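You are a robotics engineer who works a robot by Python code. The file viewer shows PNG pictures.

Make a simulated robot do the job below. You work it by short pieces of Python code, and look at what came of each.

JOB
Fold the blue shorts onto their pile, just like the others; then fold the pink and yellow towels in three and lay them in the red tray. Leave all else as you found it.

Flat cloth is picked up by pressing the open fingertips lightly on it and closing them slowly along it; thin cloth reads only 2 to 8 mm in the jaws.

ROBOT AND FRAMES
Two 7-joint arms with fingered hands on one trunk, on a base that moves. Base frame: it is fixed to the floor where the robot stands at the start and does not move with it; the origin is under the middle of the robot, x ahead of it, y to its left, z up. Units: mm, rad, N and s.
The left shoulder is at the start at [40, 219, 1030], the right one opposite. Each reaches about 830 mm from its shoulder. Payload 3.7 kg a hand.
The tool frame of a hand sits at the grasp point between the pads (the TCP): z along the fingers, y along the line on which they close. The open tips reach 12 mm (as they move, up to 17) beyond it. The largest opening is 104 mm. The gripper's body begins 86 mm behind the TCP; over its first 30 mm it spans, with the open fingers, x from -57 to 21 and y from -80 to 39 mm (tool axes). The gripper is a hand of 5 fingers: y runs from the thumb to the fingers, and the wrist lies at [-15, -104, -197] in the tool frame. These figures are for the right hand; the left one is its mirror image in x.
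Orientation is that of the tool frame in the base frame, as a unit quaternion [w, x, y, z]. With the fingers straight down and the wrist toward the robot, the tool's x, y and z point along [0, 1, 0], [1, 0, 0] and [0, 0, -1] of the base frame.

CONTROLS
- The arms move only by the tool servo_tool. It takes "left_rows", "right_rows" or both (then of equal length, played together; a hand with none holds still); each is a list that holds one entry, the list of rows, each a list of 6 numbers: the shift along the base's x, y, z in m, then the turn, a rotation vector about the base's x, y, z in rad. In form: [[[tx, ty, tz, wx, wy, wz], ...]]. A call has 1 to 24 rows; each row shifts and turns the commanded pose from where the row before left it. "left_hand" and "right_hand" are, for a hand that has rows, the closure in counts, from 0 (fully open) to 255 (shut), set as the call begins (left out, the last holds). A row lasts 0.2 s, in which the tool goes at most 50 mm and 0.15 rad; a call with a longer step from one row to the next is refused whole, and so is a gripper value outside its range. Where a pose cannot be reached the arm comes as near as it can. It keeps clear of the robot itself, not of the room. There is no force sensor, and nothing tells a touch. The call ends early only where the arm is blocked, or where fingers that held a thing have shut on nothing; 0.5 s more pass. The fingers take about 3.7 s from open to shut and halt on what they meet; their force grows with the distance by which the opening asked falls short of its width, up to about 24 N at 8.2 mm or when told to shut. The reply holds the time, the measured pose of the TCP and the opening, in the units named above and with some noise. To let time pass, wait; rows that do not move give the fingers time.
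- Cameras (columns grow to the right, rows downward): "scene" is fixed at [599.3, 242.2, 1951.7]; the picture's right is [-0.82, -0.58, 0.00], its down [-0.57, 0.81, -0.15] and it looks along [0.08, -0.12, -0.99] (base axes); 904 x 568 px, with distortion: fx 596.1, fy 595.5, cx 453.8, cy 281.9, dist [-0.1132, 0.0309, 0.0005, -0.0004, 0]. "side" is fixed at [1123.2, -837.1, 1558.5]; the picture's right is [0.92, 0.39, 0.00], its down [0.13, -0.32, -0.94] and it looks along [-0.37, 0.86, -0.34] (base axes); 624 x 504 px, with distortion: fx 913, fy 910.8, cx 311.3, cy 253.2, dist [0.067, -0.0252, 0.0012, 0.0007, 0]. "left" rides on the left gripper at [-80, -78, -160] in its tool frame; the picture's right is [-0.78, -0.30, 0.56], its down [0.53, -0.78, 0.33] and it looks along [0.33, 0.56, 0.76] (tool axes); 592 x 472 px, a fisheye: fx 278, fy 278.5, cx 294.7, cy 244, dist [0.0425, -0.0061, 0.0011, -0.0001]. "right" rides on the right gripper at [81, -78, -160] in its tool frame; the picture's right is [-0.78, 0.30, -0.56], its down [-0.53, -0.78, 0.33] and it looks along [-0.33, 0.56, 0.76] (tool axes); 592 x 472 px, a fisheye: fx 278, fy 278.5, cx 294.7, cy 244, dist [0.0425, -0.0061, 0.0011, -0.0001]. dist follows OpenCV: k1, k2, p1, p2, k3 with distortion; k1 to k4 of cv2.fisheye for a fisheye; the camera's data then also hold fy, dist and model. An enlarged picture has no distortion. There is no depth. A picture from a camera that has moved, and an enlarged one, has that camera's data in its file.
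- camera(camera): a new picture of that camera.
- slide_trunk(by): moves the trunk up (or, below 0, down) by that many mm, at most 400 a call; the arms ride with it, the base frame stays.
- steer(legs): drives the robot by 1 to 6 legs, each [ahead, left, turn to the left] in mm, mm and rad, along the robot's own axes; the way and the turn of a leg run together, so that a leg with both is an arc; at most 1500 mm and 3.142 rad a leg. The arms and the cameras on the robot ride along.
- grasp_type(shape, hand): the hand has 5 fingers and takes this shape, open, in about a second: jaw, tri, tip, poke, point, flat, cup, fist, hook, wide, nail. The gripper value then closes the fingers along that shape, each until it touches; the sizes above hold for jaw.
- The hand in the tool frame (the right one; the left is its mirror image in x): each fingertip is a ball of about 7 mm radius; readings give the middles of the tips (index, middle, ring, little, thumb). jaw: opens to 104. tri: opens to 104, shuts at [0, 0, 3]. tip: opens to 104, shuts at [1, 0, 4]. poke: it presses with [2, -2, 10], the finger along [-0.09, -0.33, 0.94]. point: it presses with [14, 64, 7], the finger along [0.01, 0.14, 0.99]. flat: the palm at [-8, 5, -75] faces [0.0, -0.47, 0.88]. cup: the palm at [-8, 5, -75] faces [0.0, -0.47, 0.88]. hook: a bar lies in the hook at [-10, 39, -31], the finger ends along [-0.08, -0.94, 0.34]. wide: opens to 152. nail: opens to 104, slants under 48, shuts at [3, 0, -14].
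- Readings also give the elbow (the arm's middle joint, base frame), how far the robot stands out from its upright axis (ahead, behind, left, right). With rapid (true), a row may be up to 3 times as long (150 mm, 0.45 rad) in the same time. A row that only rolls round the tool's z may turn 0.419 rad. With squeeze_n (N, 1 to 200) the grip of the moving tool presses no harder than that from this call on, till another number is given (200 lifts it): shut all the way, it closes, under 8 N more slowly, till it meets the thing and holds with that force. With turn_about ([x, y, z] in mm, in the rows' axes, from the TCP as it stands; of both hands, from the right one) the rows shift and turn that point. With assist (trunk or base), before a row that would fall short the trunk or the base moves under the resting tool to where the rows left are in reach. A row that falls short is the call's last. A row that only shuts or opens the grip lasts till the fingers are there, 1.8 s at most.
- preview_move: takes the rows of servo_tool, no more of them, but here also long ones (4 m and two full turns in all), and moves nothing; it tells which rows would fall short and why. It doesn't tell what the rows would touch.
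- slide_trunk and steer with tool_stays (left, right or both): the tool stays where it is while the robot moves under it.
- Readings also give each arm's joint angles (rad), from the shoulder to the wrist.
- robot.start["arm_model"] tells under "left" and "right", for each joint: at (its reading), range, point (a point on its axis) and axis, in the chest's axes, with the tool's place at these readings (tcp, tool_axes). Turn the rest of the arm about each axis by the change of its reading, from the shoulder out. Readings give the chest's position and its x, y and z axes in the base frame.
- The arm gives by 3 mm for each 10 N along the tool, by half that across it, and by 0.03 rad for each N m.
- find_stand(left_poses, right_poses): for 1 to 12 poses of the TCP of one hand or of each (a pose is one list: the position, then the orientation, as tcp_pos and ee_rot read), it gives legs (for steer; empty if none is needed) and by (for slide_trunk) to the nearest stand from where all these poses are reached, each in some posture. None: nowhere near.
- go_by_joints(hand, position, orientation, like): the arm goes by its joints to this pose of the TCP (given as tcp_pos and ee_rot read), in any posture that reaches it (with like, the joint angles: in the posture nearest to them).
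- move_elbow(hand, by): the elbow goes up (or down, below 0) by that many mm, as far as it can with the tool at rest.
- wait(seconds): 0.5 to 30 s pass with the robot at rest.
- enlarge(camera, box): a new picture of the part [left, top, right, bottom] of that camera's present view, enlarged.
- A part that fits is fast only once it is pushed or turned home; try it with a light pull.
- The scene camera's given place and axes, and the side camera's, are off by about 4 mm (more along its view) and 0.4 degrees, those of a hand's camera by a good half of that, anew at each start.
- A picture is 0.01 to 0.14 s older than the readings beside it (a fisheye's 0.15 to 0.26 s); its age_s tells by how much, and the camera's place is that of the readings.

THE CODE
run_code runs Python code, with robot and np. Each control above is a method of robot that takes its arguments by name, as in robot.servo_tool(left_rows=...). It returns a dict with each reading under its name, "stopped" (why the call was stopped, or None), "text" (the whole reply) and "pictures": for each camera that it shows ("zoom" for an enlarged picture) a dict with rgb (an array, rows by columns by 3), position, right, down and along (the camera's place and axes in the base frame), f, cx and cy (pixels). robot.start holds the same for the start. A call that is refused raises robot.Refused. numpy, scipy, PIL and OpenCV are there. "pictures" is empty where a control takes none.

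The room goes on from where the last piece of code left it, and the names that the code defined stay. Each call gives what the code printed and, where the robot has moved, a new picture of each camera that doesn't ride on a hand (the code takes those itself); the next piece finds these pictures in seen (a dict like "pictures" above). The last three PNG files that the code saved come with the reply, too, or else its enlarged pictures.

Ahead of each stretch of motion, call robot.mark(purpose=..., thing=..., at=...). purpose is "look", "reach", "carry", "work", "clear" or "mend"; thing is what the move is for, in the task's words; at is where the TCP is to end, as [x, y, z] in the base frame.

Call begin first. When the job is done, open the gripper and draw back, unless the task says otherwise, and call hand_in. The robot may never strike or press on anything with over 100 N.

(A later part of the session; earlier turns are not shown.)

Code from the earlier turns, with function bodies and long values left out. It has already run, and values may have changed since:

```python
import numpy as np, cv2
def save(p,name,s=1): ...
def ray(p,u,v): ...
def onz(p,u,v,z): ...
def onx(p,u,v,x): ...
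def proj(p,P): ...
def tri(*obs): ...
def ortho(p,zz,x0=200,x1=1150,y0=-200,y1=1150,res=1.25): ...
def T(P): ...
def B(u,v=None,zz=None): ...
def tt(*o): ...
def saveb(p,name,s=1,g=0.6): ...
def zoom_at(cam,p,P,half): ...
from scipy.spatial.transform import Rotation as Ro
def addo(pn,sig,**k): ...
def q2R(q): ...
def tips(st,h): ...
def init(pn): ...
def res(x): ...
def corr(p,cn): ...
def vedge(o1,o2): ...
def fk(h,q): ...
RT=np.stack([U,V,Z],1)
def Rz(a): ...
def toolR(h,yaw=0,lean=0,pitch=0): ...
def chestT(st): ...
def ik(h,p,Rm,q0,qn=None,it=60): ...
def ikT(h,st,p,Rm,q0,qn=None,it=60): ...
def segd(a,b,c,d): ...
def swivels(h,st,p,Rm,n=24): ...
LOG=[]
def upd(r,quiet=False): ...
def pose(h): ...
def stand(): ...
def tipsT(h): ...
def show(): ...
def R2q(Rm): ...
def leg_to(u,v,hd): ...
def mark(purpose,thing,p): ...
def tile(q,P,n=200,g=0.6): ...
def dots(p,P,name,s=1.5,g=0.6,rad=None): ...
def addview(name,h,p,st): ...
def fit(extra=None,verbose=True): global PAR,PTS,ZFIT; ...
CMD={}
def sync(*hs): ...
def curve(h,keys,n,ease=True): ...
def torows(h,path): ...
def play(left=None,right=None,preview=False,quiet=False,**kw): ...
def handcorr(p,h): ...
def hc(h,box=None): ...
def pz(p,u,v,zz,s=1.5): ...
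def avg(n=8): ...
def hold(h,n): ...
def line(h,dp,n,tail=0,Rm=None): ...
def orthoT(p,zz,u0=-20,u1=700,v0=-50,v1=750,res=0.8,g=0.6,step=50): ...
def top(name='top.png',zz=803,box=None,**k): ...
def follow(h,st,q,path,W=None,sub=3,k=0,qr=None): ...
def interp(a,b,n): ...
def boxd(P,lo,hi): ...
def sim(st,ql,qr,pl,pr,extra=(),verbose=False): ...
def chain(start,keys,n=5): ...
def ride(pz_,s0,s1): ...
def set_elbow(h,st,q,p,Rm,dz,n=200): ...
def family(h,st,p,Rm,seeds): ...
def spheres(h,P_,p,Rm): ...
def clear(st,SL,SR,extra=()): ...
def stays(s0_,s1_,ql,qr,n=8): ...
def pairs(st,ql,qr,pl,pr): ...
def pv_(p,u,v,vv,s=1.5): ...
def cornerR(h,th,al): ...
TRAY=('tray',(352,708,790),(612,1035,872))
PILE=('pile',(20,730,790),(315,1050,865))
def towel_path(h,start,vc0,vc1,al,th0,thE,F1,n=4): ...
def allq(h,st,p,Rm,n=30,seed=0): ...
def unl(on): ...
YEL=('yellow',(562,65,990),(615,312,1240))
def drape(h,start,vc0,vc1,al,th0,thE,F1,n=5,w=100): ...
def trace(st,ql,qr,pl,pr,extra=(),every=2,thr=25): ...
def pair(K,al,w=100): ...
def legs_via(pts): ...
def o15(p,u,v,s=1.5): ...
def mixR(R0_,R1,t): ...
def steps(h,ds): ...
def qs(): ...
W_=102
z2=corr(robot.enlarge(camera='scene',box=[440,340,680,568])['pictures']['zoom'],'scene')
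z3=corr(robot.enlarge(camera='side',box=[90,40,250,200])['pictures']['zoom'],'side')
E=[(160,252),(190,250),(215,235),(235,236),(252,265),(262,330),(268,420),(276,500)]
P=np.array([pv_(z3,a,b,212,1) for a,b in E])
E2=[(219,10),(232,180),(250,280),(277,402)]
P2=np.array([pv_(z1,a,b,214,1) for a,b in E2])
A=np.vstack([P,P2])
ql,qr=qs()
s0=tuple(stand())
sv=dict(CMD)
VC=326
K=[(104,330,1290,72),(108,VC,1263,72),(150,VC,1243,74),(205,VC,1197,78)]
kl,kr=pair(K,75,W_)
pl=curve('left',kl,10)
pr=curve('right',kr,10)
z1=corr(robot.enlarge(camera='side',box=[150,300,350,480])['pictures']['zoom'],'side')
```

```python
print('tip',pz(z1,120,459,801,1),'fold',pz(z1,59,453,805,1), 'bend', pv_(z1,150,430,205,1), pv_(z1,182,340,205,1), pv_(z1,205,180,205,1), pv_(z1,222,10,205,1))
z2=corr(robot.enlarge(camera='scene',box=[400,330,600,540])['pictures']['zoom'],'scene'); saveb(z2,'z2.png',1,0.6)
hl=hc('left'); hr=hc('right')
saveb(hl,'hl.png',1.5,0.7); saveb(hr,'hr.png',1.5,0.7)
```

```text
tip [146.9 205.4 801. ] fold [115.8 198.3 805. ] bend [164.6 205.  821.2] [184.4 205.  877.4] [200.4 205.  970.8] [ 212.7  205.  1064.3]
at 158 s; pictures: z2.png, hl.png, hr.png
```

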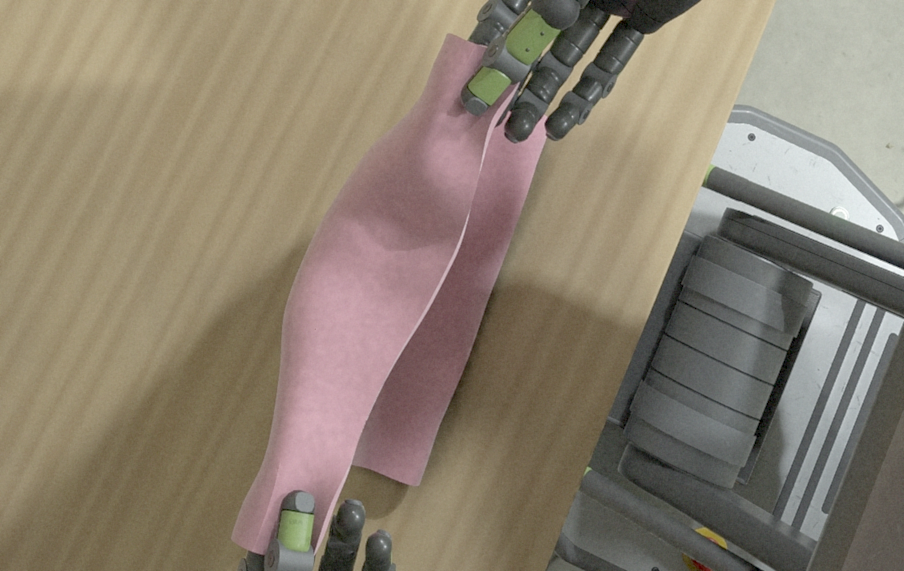

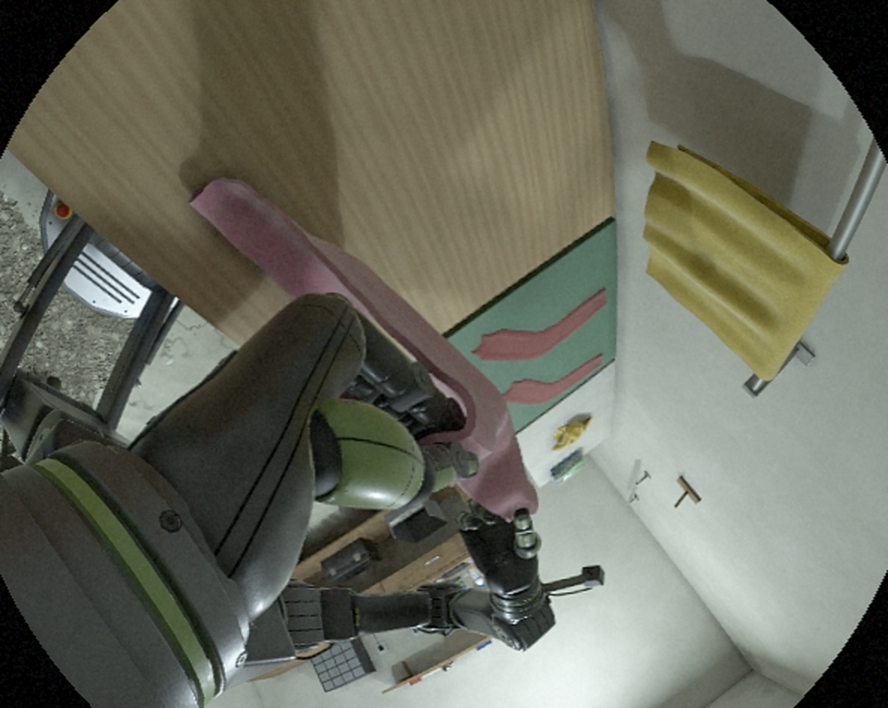

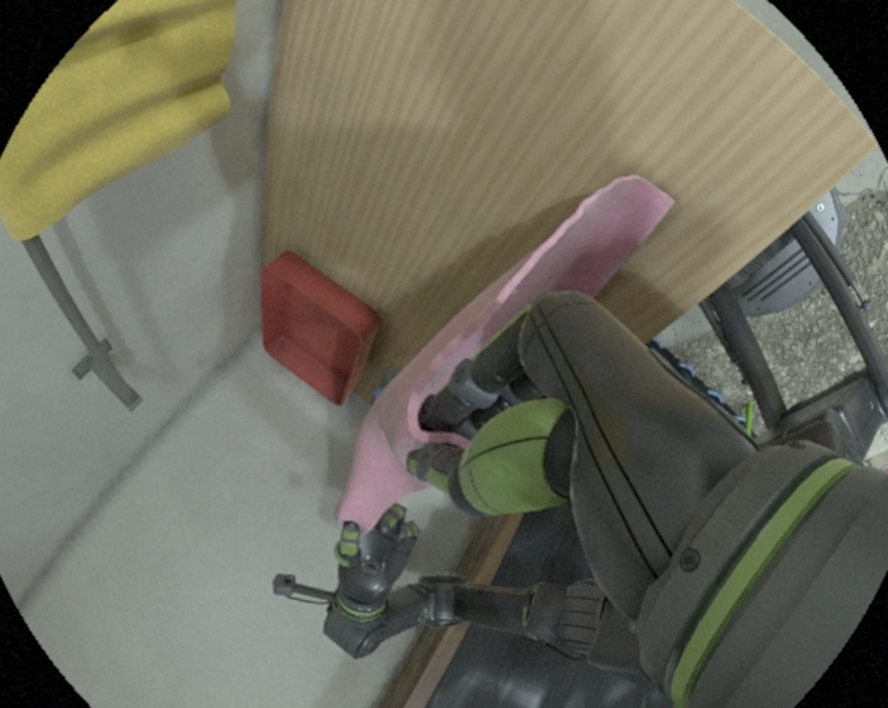

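```python
mark('mend','pink towel',(203,VC,1238))
kl,kr=pair([(203,VC,1238,76)],75,W_)
r=play(curve('left',kl,4),curve('right',kr,4))
z1=corr(robot.enlarge(camera='side',box=[150,300,350,480])['pictures']['zoom'],'side'); saveb(z1,'z1.png',1,0.6)
zl=hc('left',[90,80,230,220]); saveb(zl,'zl.png',1,0.6)
```

```text
t 159.4 stand [-1.9430e+02  3.2300e+02 -2.0000e-01  1.1308e+03]
  left tcp [ 203.6  428.6 1237.8] w 0.0 elbow [ -25.  828. 1178.] q [ 1.85  1.17 -1.17  2.09  2.12 -1.06  2.78]
  right tcp [ 203.4  224.6 1237.7] w 0.0 elbow [ -34. -180. 1194.] q [ 2.    1.17 -1.35  2.09  2.17 -1.    2.74]
    left off cmd [ 0.6  0.6 -0.2] [ 0.1  0.2 -0.2]
    right off cmd [ 0.4  0.6 -0.3] [-0.1  0.2  0.2]
at 161 s; pictures: scene, side, z1.png, zl.png
```

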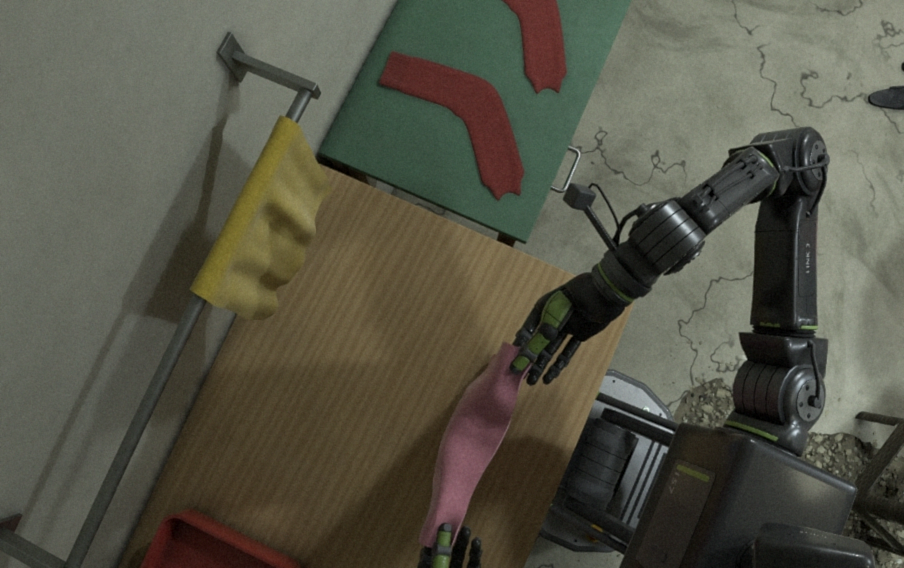

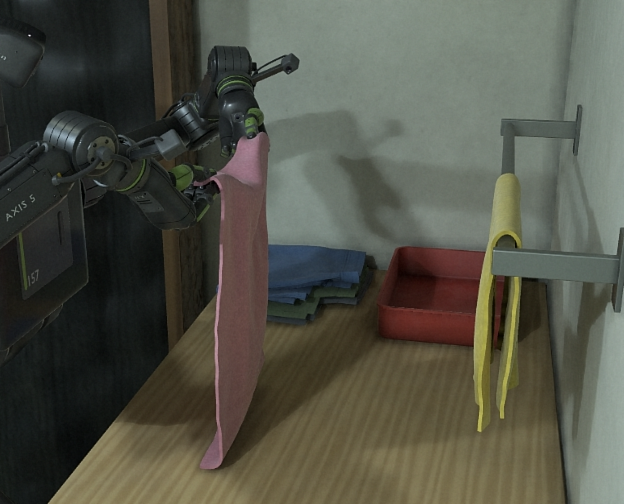

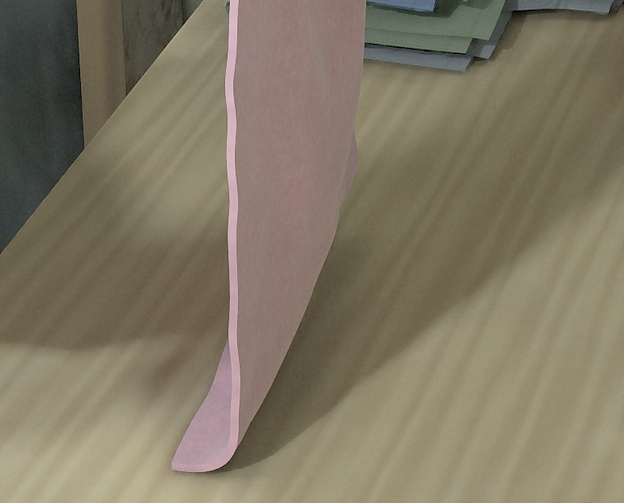

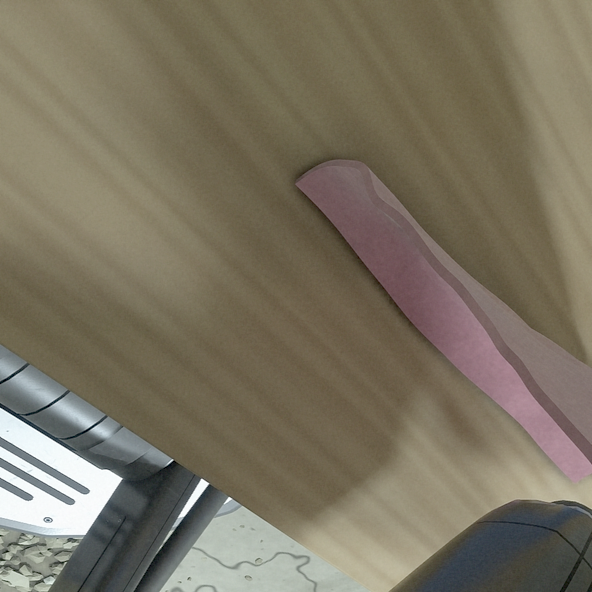

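```python
print('tip R',pz(z1,173,468,802,1),'tip L',pz(zl,297,183,802,1),'hang',pv_(z1,235,400,203,1),pv_(z1,232,100,203,1))
ql,qr=qs(); s0=tuple(stand())
K=[(350,VC,1098,80),(492,VC,955,82)]
kl,kr=pair(K,75,W_)
pl=curve('left',kl,16); pr=curve('right',kr,16)
trace(s0,ql,qr,pl,pr,extra=[TRAY,PILE,YEL]); print(sim(s0,ql,qr,pl,pr,extra=[TRAY,PILE,YEL])[2:])
play(pl,pr,preview=True);
```

```text
tip R [177.4 201.6 802. ] tip L [165.7 467.4 802. ] hang [212.4 203.  846.6] [ 216.8  203.  1017.4]
[ 227.  428. 1216.] [ 1.79  1.17 -1.2   2.07  2.09 -1.02  2.71] [ -17.  825. 1170.] | [ 1.94  1.16 -1.39  2.07  2.13 -0.95  2.7 ] [ -21. -180. 1187.] 0 {}
[ 262.  428. 1183.] [ 1.71  1.13 -1.25  2.    2.06 -0.98  2.62] [  -3.  819. 1159.] | [ 1.86  1.12 -1.43  2.    2.11 -0.91  2.61] [  -6. -174. 1178.] 0 {}
[ 304.  428. 1143.] [ 1.62  1.07 -1.29  1.88  2.05 -0.93  2.51] [  17.  809. 1145.] | [ 1.76  1.05 -1.47  1.88  2.11 -0.86  2.48] [  15. -163. 1165.] 0 {}
[ 349.  428. 1099.] [ 1.53  0.97 -1.32  1.71  2.06 -0.91  2.36] [  41.  792. 1128.] | [ 1.65  0.96 -1.49  1.71  2.13 -0.84  2.34] [  42. -146. 1148.] 0 {}
[ 395.  428. 1054.] [ 1.44  0.86 -1.33  1.5   2.08 -0.91  2.2 ] [  66.  769. 1109.] | [ 1.55  0.85 -1.49  1.5   2.17 -0.84  2.17] [  68. -123. 1128.] 0 {}
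[ 436.  428. 1012.] [ 1.38  0.74 -1.33  1.27  2.12 -0.93  2.04] [  90.  740. 1089.] | [ 1.46  0.73 -1.47  1.27  2.22 -0.87  2.01] [  93.  -94. 1106.] 0 {}
[469. 428. 979.] [ 1.34  0.62 -1.31  1.03  2.16 -0.98  1.89] [ 111.  708. 1074.] | [ 1.4   0.6  -1.44  1.03  2.26 -0.93  1.87] [ 113.  -62. 1088.] 0 {}
[492. 428. 955.] [ 1.32  0.5  -1.29  0.8   2.18 -1.03  1.77] [ 126.  676. 1066.] | [ 1.37  0.49 -1.41  0.8   2.29 -0.99  1.75] [ 128.  -30. 1076.] 0 {'yellow': (23, 42)}
({'door': 67, 'wall': 147, 'table': 179, 'rail': 137, 'arms': 170, 'chest': 185, 'tray': 152, 'pile': 142, 'yellow': 23, 'err': 0, 'liml': 25, 'limr': 27}, (array([ 126.,  676., 1066.]), array([ 128.,  -30., 1076.])))
every row is in reach
left fingertips at the last pose, as now bent (base frame): [[793.0, 443.0, 952.0], [777.0, 437.0, 950.0], [762.0, 434.0, 951.0], [743.0, 438.0, 948.0], [787.0, 442.0, 963.0]]
right fingertips at the last pose, as now bent (base frame): [[832.0, 250.0, 952.0], [813.0, 249.0, 953.0], [797.0, 247.0, 952.0], [782.0, 236.0, 947.0], [824.0, 248.0, 962.0]]
at 162 s; pictures: scene, side
```

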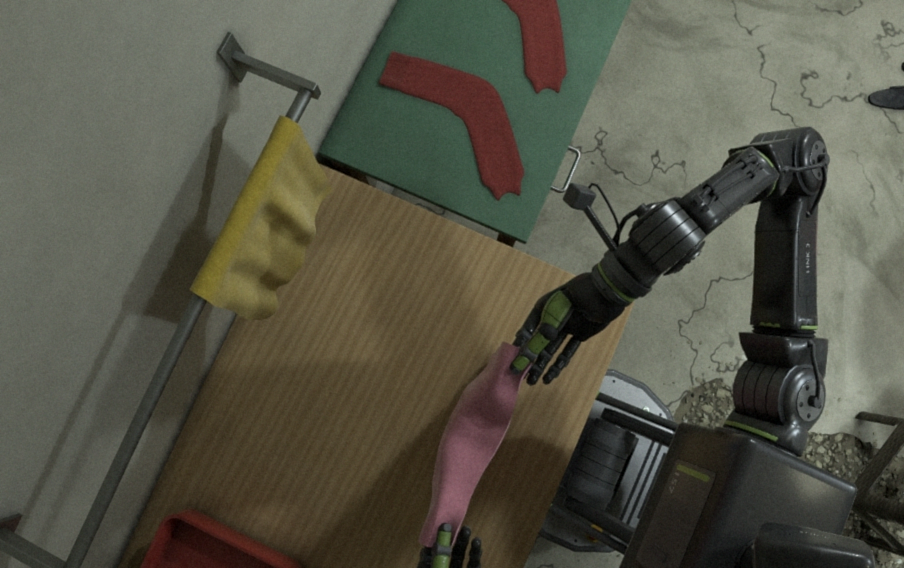

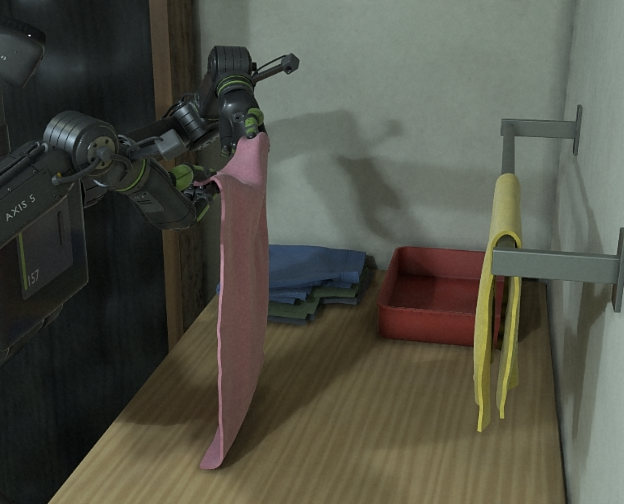

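```python
mark('work','pink towel',(377,VC,855))
K=[(349,VC,1096,80),(489,VC,957,82)]
kl,kr=pair(K,75,W_)
r=play(curve('left',kl,16),curve('right',kr,16))
z1=corr(robot.enlarge(camera='side',box=[180,290,520,504])['pictures']['zoom'],'side'); saveb(z1,'z1.png',1.4,0.6)
top(u0=100,u1=620,v0=120,v1=540,res=0.6,zz=803,box=[230,300,560,560])
```

```text
t 165.7 stand [-1.9430e+02  3.2300e+02 -2.0000e-01  1.1308e+03]
  left tcp [488.7 428.6 957. ] w 0.0 elbow [ 121.  680. 1065.] q [ 1.32  0.51 -1.26  0.83  2.15 -1.04  1.79]
  right tcp [488.8 225.1 956.5] w 0.0 elbow [ 122.  -31. 1078.] q [ 1.37  0.5  -1.41  0.82  2.29 -0.99  1.76]
    left off cmd [-0.3  0.6 -0. ] [ 0.1  0.1 -0.3]
    right off cmd [-0.2  1.1 -0.5] [0.  0.2 0.1]
at 166 s; pictures: scene, side, z1.png, top.png
```

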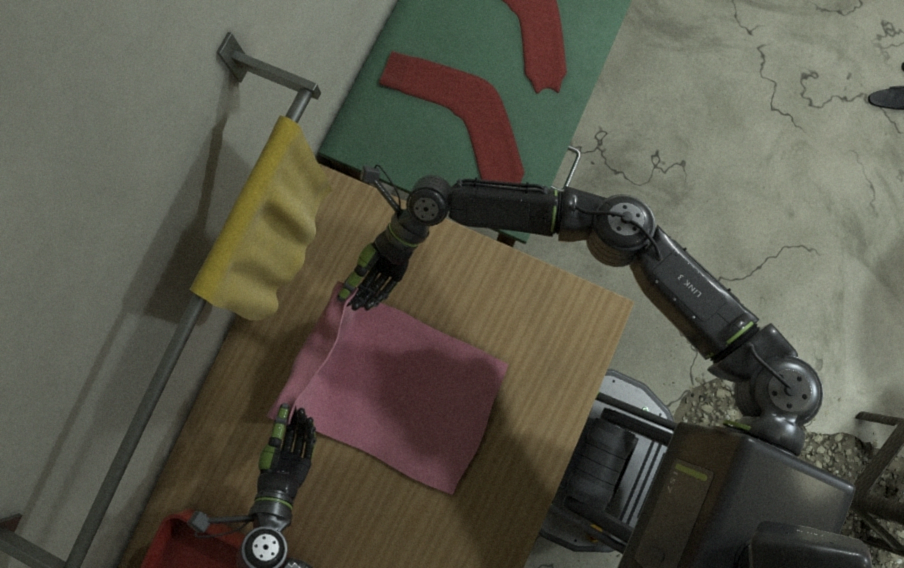

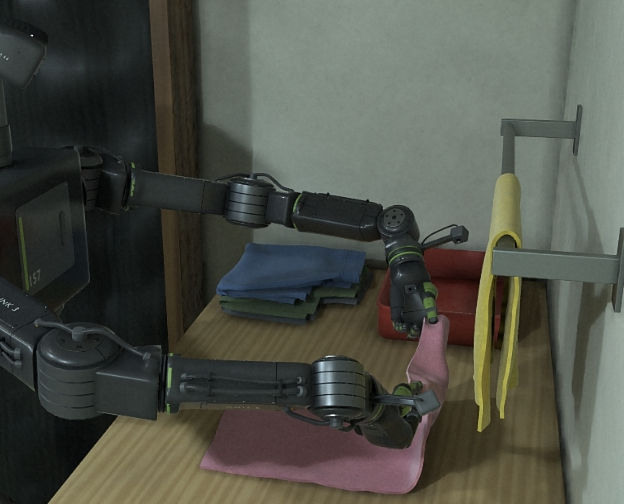

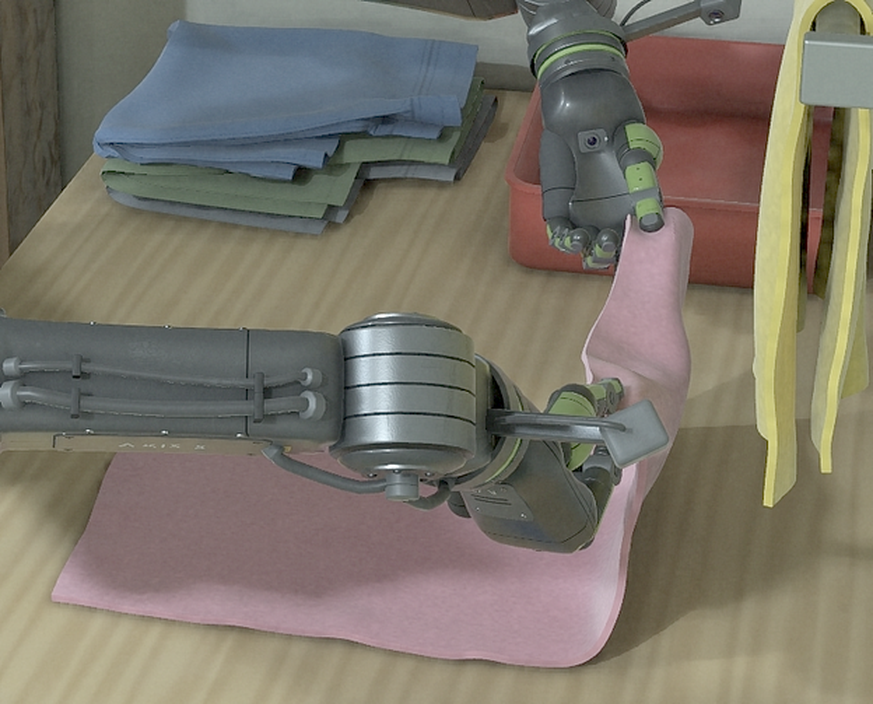

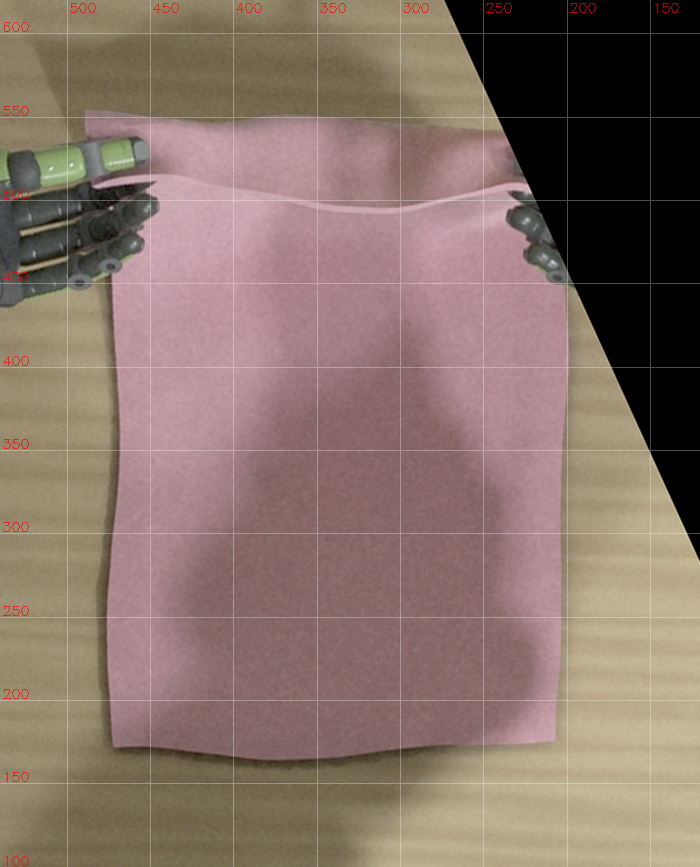

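```python
ql,qr=qs(); s0=tuple(stand())
kl=[((440,438,912),cornerR('left',95,75)),((390,443,856),cornerR('left',105,75))]
kr=[((440,223,912),cornerR('right',95,75)),((390,222,856),cornerR('right',105,75))]
pl=curve('left',kl,10); pr=curve('right',kr,10)
trace(s0,ql,qr,pl,pr,extra=[TRAY,PILE,YEL],every=5); print(sim(s0,ql,qr,pl,pr,extra=[TRAY,PILE,YEL])[2:])
r=play(pl,pr)
z1=corr(robot.enlarge(camera='side',box=[280,350,480,504])['pictures']['zoom'],'side'); saveb(z1,'z1.png',1.4,0.6)
top(u0=100,u1=620,v0=120,v1=540,res=0.6,zz=808,box=[200,250,560,560])
zl=hc('left'); saveb(zl,'zl.png',1.5,0.7)
```

```text
[437. 438. 909.] [ 1.25  0.62 -1.32  1.01  2.18 -1.09  1.98] [ 103.  710. 1051.] | [ 1.33  0.6  -1.49  1.01  2.3  -1.01  1.96] [ 109.  -61. 1067.] 0 {}
[390. 443. 856.] [ 1.16  0.69 -1.36  1.12  2.2  -1.09  2.06] [  84.  728. 1033.] | [ 1.25  0.66 -1.53  1.13  2.32 -1.    2.05] [  94.  -77. 1049.] 0 {'table': (21, 17)}
({'door': 211, 'wall': 155, 'table': 99, 'rail': 161, 'arms': 171, 'chest': 187, 'tray': 78, 'pile': 102, 'yellow': 30, 'err': 0, 'liml': 66, 'limr': 55}, (array([  84.,  728., 1033.]), array([  94.,  -77., 1049.])))
t 168.9 stand [-1.9430e+02  3.2300e+02 -2.0000e-01  1.1295e+03]
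  left tcp [389.6 442.9 855.8] w 0.0 elbow [  81.  730. 1035.] q [ 1.18  0.69 -1.37  1.12  2.21 -1.08  2.06]
  right tcp [389.8 223.1 856.1] w 0.0 elbow [  90.  -76. 1051.] q [ 1.26  0.66 -1.54  1.12  2.33 -1.    2.04]
    left off cmd [-0.4 -0.1 -0.2] [ 0.1 -0.2 -0.1]
    right off cmd [-0.2  1.1  0.1] [ 0.   0.1 -0.2]
at 169 s; pictures: scene, side, z1.png, top.png, zl.png
```

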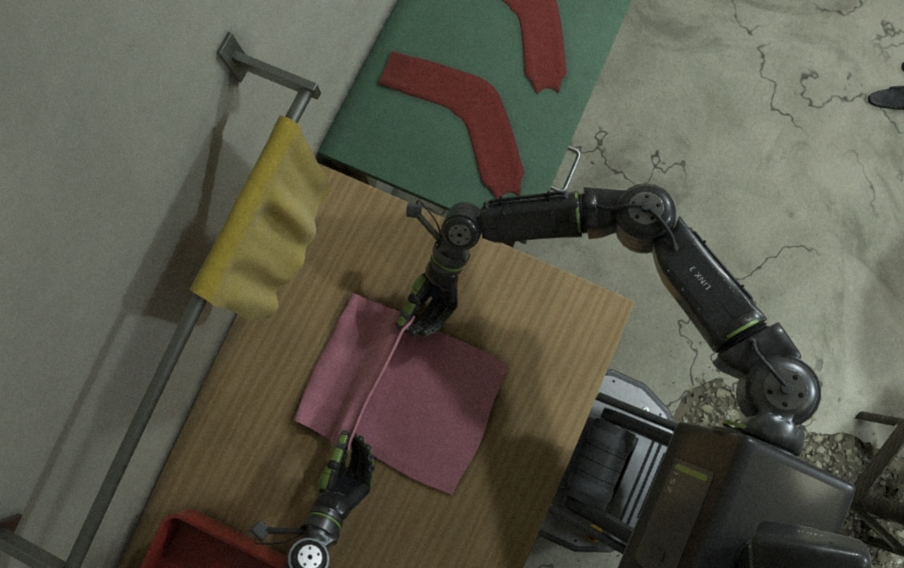

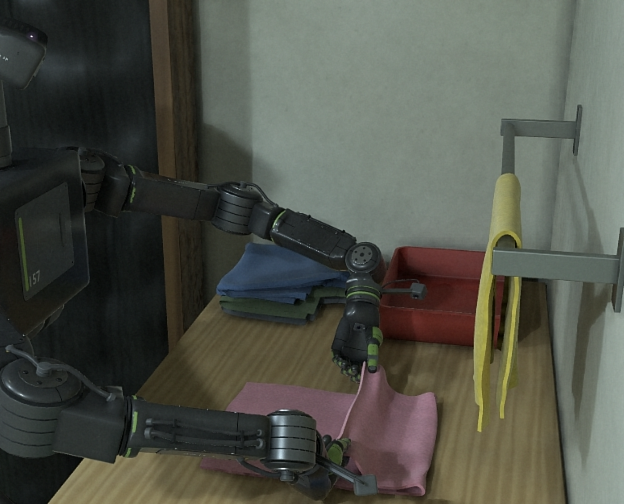

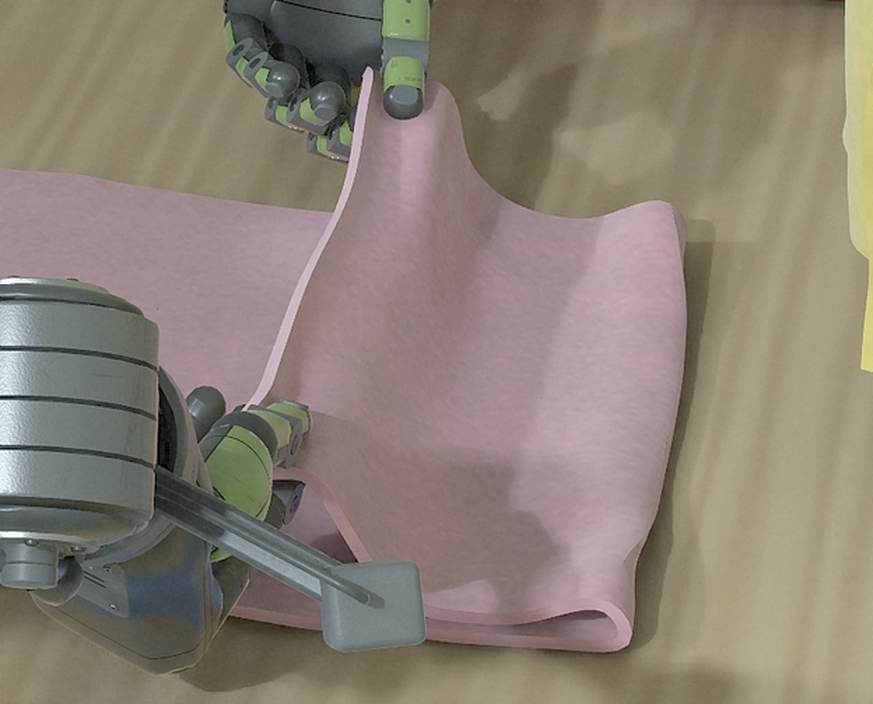

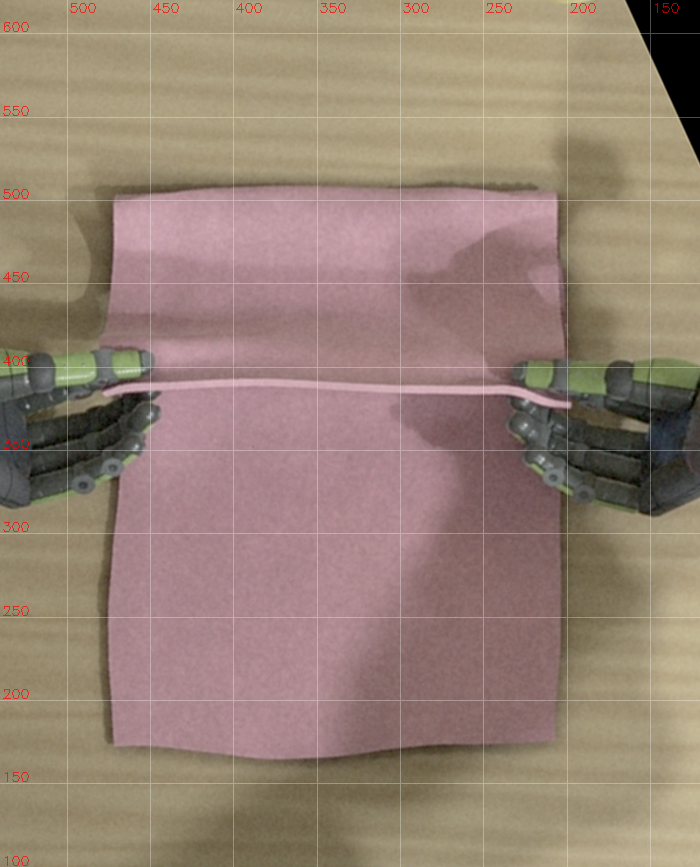

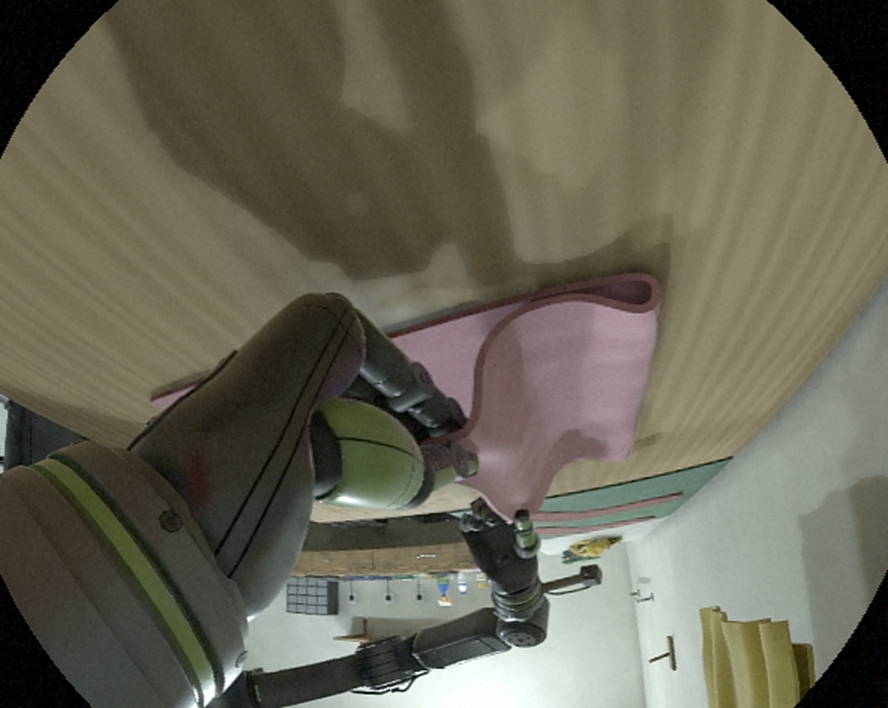

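```python
E=[(657,295),(650,306),(635,309),(600,299),(570,297),(530,304),(497,325),(481,360),(477,400),(470,428),(450,437),(425,442)]
P=np.array([pv_(zl,a,b,472,1.5) for a,b in E]); print(P); print(np.linalg.norm(np.diff(P,axis=0),axis=1).cumsum())
print(pv_(zl,635,276,472,1.5),pv_(zl,152,400,472,1.5))
E=[(625,632),(612,610),(585,605),(530,614),(450,614),(400,598),(360,555),(325,495),(305,476),(275,476)]
P=np.array([pv_(z1,a,b,205,1.4) for a,b in E]); print(P); print(np.linalg.norm(np.diff(P,axis=0),axis=1).cumsum())
```

```text
[[493.6 472.  822.3]
 [488.9 472.  826.9]
 [482.3 472.  826.7]
 [469.5 472.  817.8]
 [457.4 472.  813.2]
 [439.8 472.  811.9]
 [423.9 472.  818.7]
 [415.  472.  834.1]
 [411.6 472.  851.8]
 [407.7 472.  863.1]
 [399.3 472.  865.3]
 [388.8 472.  865.6]]
[  6.57647322  13.17950283  28.76956376  41.71444692  59.36239298
  76.65545517  94.44224802 112.46584367 124.41992247 133.10323981
 143.60752465]
[487.7 472.  810.1] [182.5 472.  806.8]
[[502.4 205.  805.4]
 [497.9 205.  813.1]
 [489.3 205.  813.7]
 [471.8 205.  807.9]
 [446.1 205.  804.3]
 [429.7 205.  808. ]
 [416.4 205.  822.4]
 [404.6 205.  843.3]
 [398.  205.  849.5]
 [388.2 205.  848.2]]
[  8.91852006  17.53942488  35.97553076  61.92644597  78.73864392
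  98.3409397  122.34198135 131.39736649 141.28321496]
at 169 s; pictures: none, as the robot has not moved
```

```python
pl=curve('left',[((366,442,852),None)],4); pr=curve('right',[((371,223,851),None)],4)
r=play(pl,pr)
top(u0=100,u1=620,v0=120,v1=540,res=0.6,zz=808,box=[200,250,560,560])
zl=hc('left'); saveb(zl,'zl.png',1.5,0.7)
def ang(h,q):
    Rm=RT.T@Ro.from_quat([q[1],q[2],q[3],q[0]]).as_matrix()
    return Rm
for L in LOG:
    if 'left_tcp_pos' not in L: continue
    s=f"{L['clock']:6.1f}"
    for h in('left','right'):
        p=T(np.array(L[h+'_tcp_pos'])); Rm=ang(h,L[h+'_ee_rot'])
        s+=f" | {p.round(1)} z{Rm[:,2].round(2)} y{Rm[:,1].round(2)} w{L[h+'_grip_width']:.0f}"
    if min(T(np.array(L['left_tcp_pos']))[2],T(np.array(L['right_tcp_pos']))[2])<850: print(s)
```

```text
t 170.1 stand [-1.9430e+02  3.2300e+02 -2.0000e-01  1.1295e+03]
  left tcp [366.5 442.  851.3] w 0.0 elbow [  66.  747. 1033.] q [ 1.14  0.76 -1.38  1.25  2.19 -1.02  2.1 ]
  right tcp [370.9 223.1 850.2] w 0.0 elbow [  79.  -89. 1050.] q [ 1.25  0.72 -1.55  1.23  2.31 -0.95  2.07]
    left off cmd [ 0.5 -0.  -0.7] [ 0.1 -0.2  0. ]
    right off cmd [-0.1  0.1 -0.8] [ 0.   0.2 -0.3]
  15.6 | [496.4 521.8 810.5] z[ 0.34 -0.06 -0.94] y[-0.   -1.    0.07] w50 | [ 80.2 644.9 814.2] z[-0.   -0.01 -1.  ] y[ 0.    1.   -0.01] w51
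  16.5 | [496.3 522.  810. ] z[ 0.34 -0.06 -0.94] y[-0.   -1.    0.07] w51 | [ 80.1 644.1 814.6] z[ 0.   -0.02 -1.  ] y[ 0.    1.   -0.02] w51
  19.2 | [496.7 499.5 810.8] z[ 0.35 -0.07 -0.94] y[-0.   -1.    0.07] w0 | [ 80.5 622.5 814.9] z[ 0.   -0.02 -1.  ] y[ 0.    1.   -0.02] w0
  21.4 | [496.8 493.6 844.8] z[ 0.34 -0.   -0.94] y[ 0. -1.  0.] w0 | [ 80.5 611.6 866.7] z[ 0.  0. -1.] y[0. 1. 0.] w0
  34.0 | [496.8 211.  835.7] z[ 0.34  0.4  -0.85] y[ 0.   -0.91 -0.43] w0 | [ 81.7  99.1 849.8] z[ 0.    0.57 -0.82] y[0.   0.82 0.57] w0
  35.3 | [496.8 206.7 826.4] z[ 0.34  0.4  -0.85] y[ 0.   -0.91 -0.42] w0 | [ 81.5  90.6 831.8] z[ 0.    0.57 -0.82] y[0.   0.82 0.57] w0
  49.4 | [248.4 294.7 822.6] z[ 0.  0. -1.] y[0.95 0.31 0.  ] w65 | [248.5  94.1 826.5] z[-0.  0. -1.] y[ 0.9   0.43 -0.  ] w64
  50.6 | [247.9 294.6 812. ] z[ 0.01  0.01 -1.  ] y[0.95 0.31 0.02] w65 | [249.   94.4 817.7] z[ 0.02  0.01 -1.  ] y[0.91 0.42 0.02] w64
  53.9 | [247.9 293.  811.9] z[ 0.02  0.   -1.  ] y[0.95 0.31 0.02] w9 | [248.9  95.7 818. ] z[ 0.02  0.01 -1.  ] y[0.91 0.42 0.02] w14
  56.1 | [247.2 293.4 812.8] z[ 0.02  0.01 -1.  ] y[0.95 0.31 0.02] w1 | [248.   95.2 818. ] z[ 0.02  0.01 -1.  ] y[0.91 0.42 0.02] w0
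at 170 s; pictures: scene, side, top.png, zl.png
```

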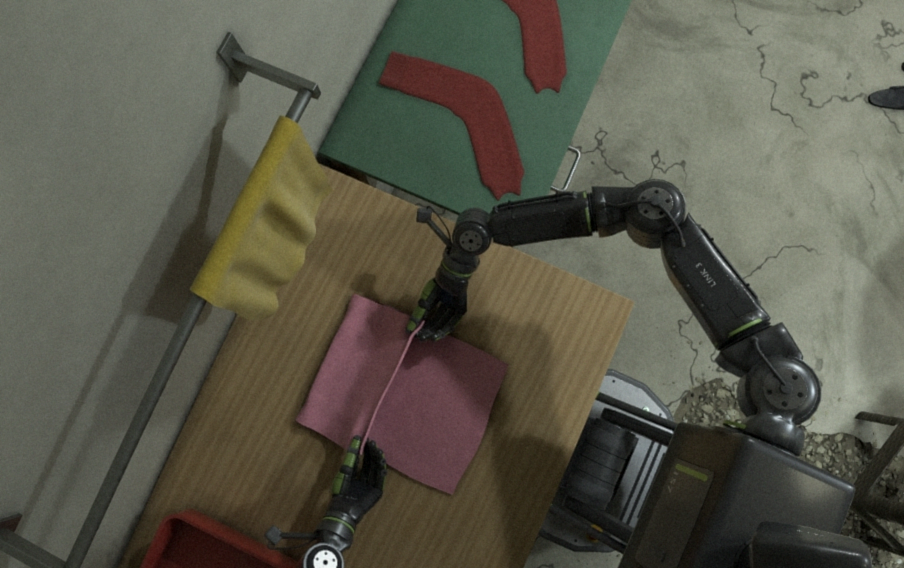

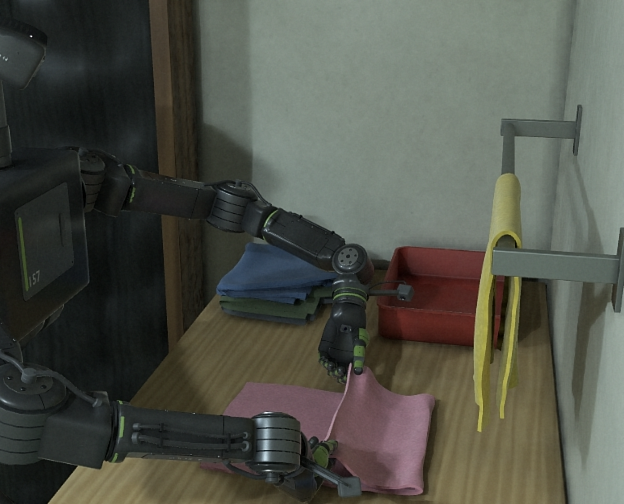

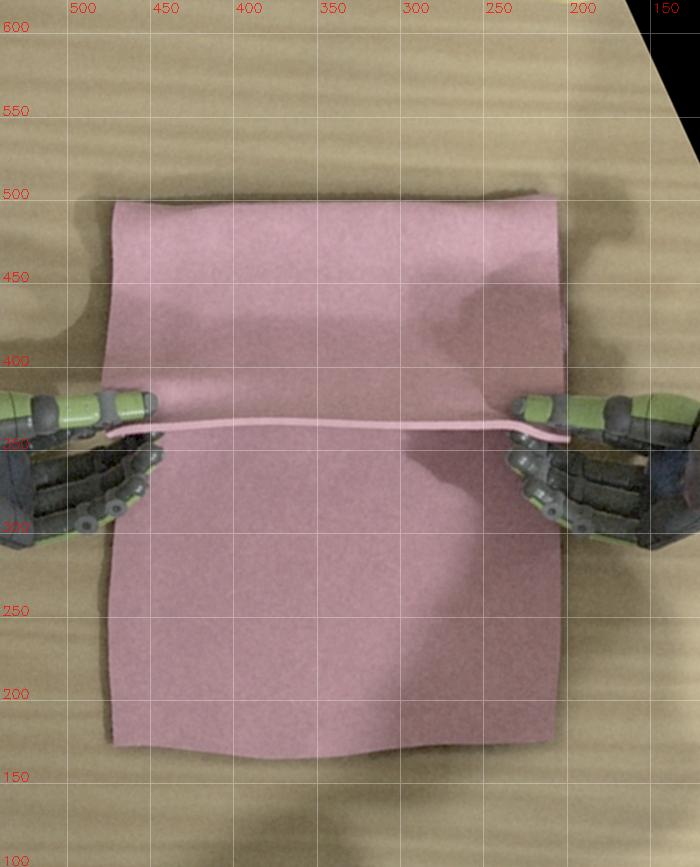

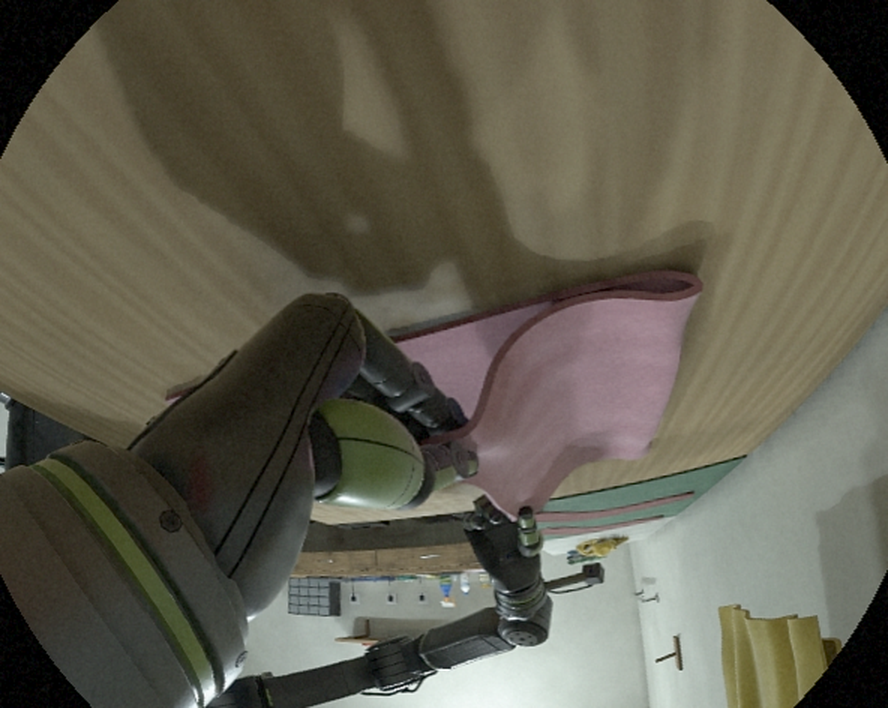

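```python
ql,qr=qs(); s0=tuple(stand())
def seq(h,parts):
    """parts: list of (keys,n,ease) chained"""
    sv=CMD[h]; out=[]
    for keys,n,e in parts:
        out+=curve(h,keys,n,e) if keys else [CMD[h]]*n
        CMD[h]=out[-1]
    CMD[h]=sv; return out
RL,RR=toolR('left',0,-6),toolR('right',0,-6)
print(np.degrees(Ro.from_matrix(RL@CMD['left'][1].T).magnitude()))
# release and withdraw
pl1=seq('left',[([((364,443,855),None)],3,False),([((352,492,860),None)],4,True)])
pr1=seq('right',[([((369,222,854),None)],3,False),([((357,173,860),None)],4,True)])
pl2=chain(pl1[-1],[((250,500,900),mixR(pl1[-1][1],RL,0.5)),((125,446,870),RL)],10)
pr2=chain(pr1[-1],[((250,170,900),mixR(pr1[-1][1],RR,0.5)),((125,230,870),RR)],10)
trace(s0,ql,qr,pl1+pl2,pr1+pr2,extra=[TRAY,PILE,YEL],every=3); a,b,w_,e_=sim(s0,ql,qr,pl1+pl2,pr1+pr2,extra=[TRAY,PILE,YEL]); print(w_)
sC=(-128,323,0,s0[3])
al_,ar_=ride(pl2[-1],s0,sC),ride(pr2[-1],s0,sC)
pl3=chain(al_,[((189,446,812),RL),((214,446,812),RL),((260,446,890),toolR('left',0,-6,-5)),((340,446,915),toolR('left',0,-6,-15)),((452,446,830),toolR('left',0,-6,-30)),((520,446,835),toolR('left',0,-6,-10))],4)
pr3=chain(ar_,[((189,230,816),RR),((214,230,816),RR),((260,230,890),toolR('right',0,-6,-5)),((340,230,915),toolR('right',0,-6,-15)),((452,230,834),toolR('right',0,-6,-30)),((520,230,839),toolR('right',0,-6,-10))],4)
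trace(sC,a,b,pl3,pr3,extra=[TRAY,PILE,YEL],every=4); print(sim(sC,a,b,pl3,pr3,extra=[TRAY,PILE,YEL])[2:])
```

```text
133.423278034071
[364. 443. 855.] [ 1.14  0.78 -1.38  1.27  2.19 -1.02  2.11] [  67.  749. 1034.] | [ 1.25  0.73 -1.56  1.26  2.3  -0.94  2.08] [  82.  -94. 1051.] 0 {'table': (19, 39)}
[354. 482. 859.] [ 1.13  0.86 -1.35  1.29  2.22 -1.08  2.05] [  49.  768. 1039.] | [ 1.24  0.82 -1.54  1.28  2.33 -1.    2.03] [  63. -116. 1056.] 0 {'table': (23, 39)}
[332. 494. 868.] [ 1.18  0.92 -1.38  1.39  2.12 -1.11  1.97] [  40.  781. 1055.] | [ 1.31  0.88 -1.57  1.39  2.21 -1.02  1.96] [  54. -129. 1073.] 0 {}
[301. 496. 880.] [ 1.26  0.98 -1.41  1.56  1.93 -1.14  1.88] [  31.  794. 1074.] | [ 1.41  0.93 -1.62  1.57  2.   -1.04  1.9 ] [  46. -141. 1095.] 0 {}
[270. 498. 892.] [ 1.34  1.04 -1.44  1.76  1.73 -1.17  1.81] [  20.  804. 1092.] | [ 1.5   0.98 -1.66  1.77  1.78 -1.07  1.86] [  37. -150. 1115.] 0 {}
[238. 495. 897.] [ 1.39  1.08 -1.47  1.98  1.51 -1.2   1.77] [  12.  811. 1103.] | [ 1.58  1.   -1.7   1.99  1.54 -1.11  1.86] [  31. -155. 1129.] 0 {}
[200. 478. 888.] [ 1.41  1.07 -1.52  2.22  1.23 -1.24  1.8 ] [  14.  810. 1105.] | [ 1.62  0.96 -1.76  2.21  1.24 -1.17  1.92] [  41. -147. 1135.] 0 {}
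[162. 462. 879.] [ 1.41  1.02 -1.6   2.44  0.92 -1.36  1.82] [  29.  800. 1100.] | [ 1.62  0.86 -1.83  2.42  0.93 -1.31  2.  ] [  65. -126. 1136.] 0 {}
[125. 446. 870.] [ 1.41  0.83 -1.73  2.49  0.67 -1.51  1.77] [  72.  762. 1090.] | [ 1.59  0.64 -1.91  2.49  0.7  -1.51  2.  ] [ 110.  -72. 1128.] 35 {}
{'door': 101, 'wall': 202, 'table': 95, 'rail': 247, 'arms': 40, 'chest': 90, 'tray': 43, 'pile': 76, 'yellow': 131, 'err': -35, 'liml': 2, 'limr': 2}
[189. 446. 812.] [ 1.26  0.84 -1.89  2.49  0.36 -1.47  1.85] [ 125.  765. 1056.] | [ 1.43  0.65 -2.03  2.49  0.42 -1.52  2.05] [ 171.  -75. 1084.] 13 {'table': (-2, 21)}
[214. 446. 812.] [ 1.29  0.86 -1.87  2.47  0.39 -1.42  1.82] [ 123.  769. 1064.] | [ 1.46  0.67 -2.02  2.44  0.46 -1.45  2.01] [ 168.  -81. 1093.] 0 {'table': (-2, 21)}
[260. 446. 890.] [ 1.54  0.87 -1.69  2.36  0.89 -1.37  1.62] [ 132.  771. 1121.] | [ 1.69  0.72 -1.85  2.33  0.92 -1.33  1.77] [ 162.  -92. 1155.] 0 {}
[340. 446. 915.] [ 1.62  0.75 -1.63  1.92  1.26 -1.31  1.27] [ 157.  743. 1141.] | [ 1.75  0.64 -1.79  1.9   1.31 -1.22  1.37] [ 174.  -72. 1172.] 0 {}
[452. 446. 830.] [ 1.46  0.37 -1.64  0.99  1.53 -1.27  0.69] [ 213.  636. 1094.] | [ 1.52  0.29 -1.76  0.96  1.64 -1.22  0.73] [ 221.   32. 1110.] 0 {'table': (12, 21)}
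[520. 446. 835.] [ 1.46  0.39 -1.67  1.04  1.3  -0.98  0.8 ] [ 211.  643. 1096.] | [ 1.54  0.31 -1.82  1.01  1.39 -0.93  0.87] [ 220.   26. 1115.] 0 {'yellow': (24, 36), 'table': (20, 21)}
({'door': 213, 'wall': 123, 'table': 122, 'rail': 144, 'arms': 40, 'chest': 68, 'tray': 196, 'pile': 125, 'yellow': 24, 'err': -31, 'liml': 2, 'limr': 2}, (array([ 211.,  643., 1096.]), array([ 220.,   26., 1115.])))
at 170 s; pictures: none, as the robot has not moved
```

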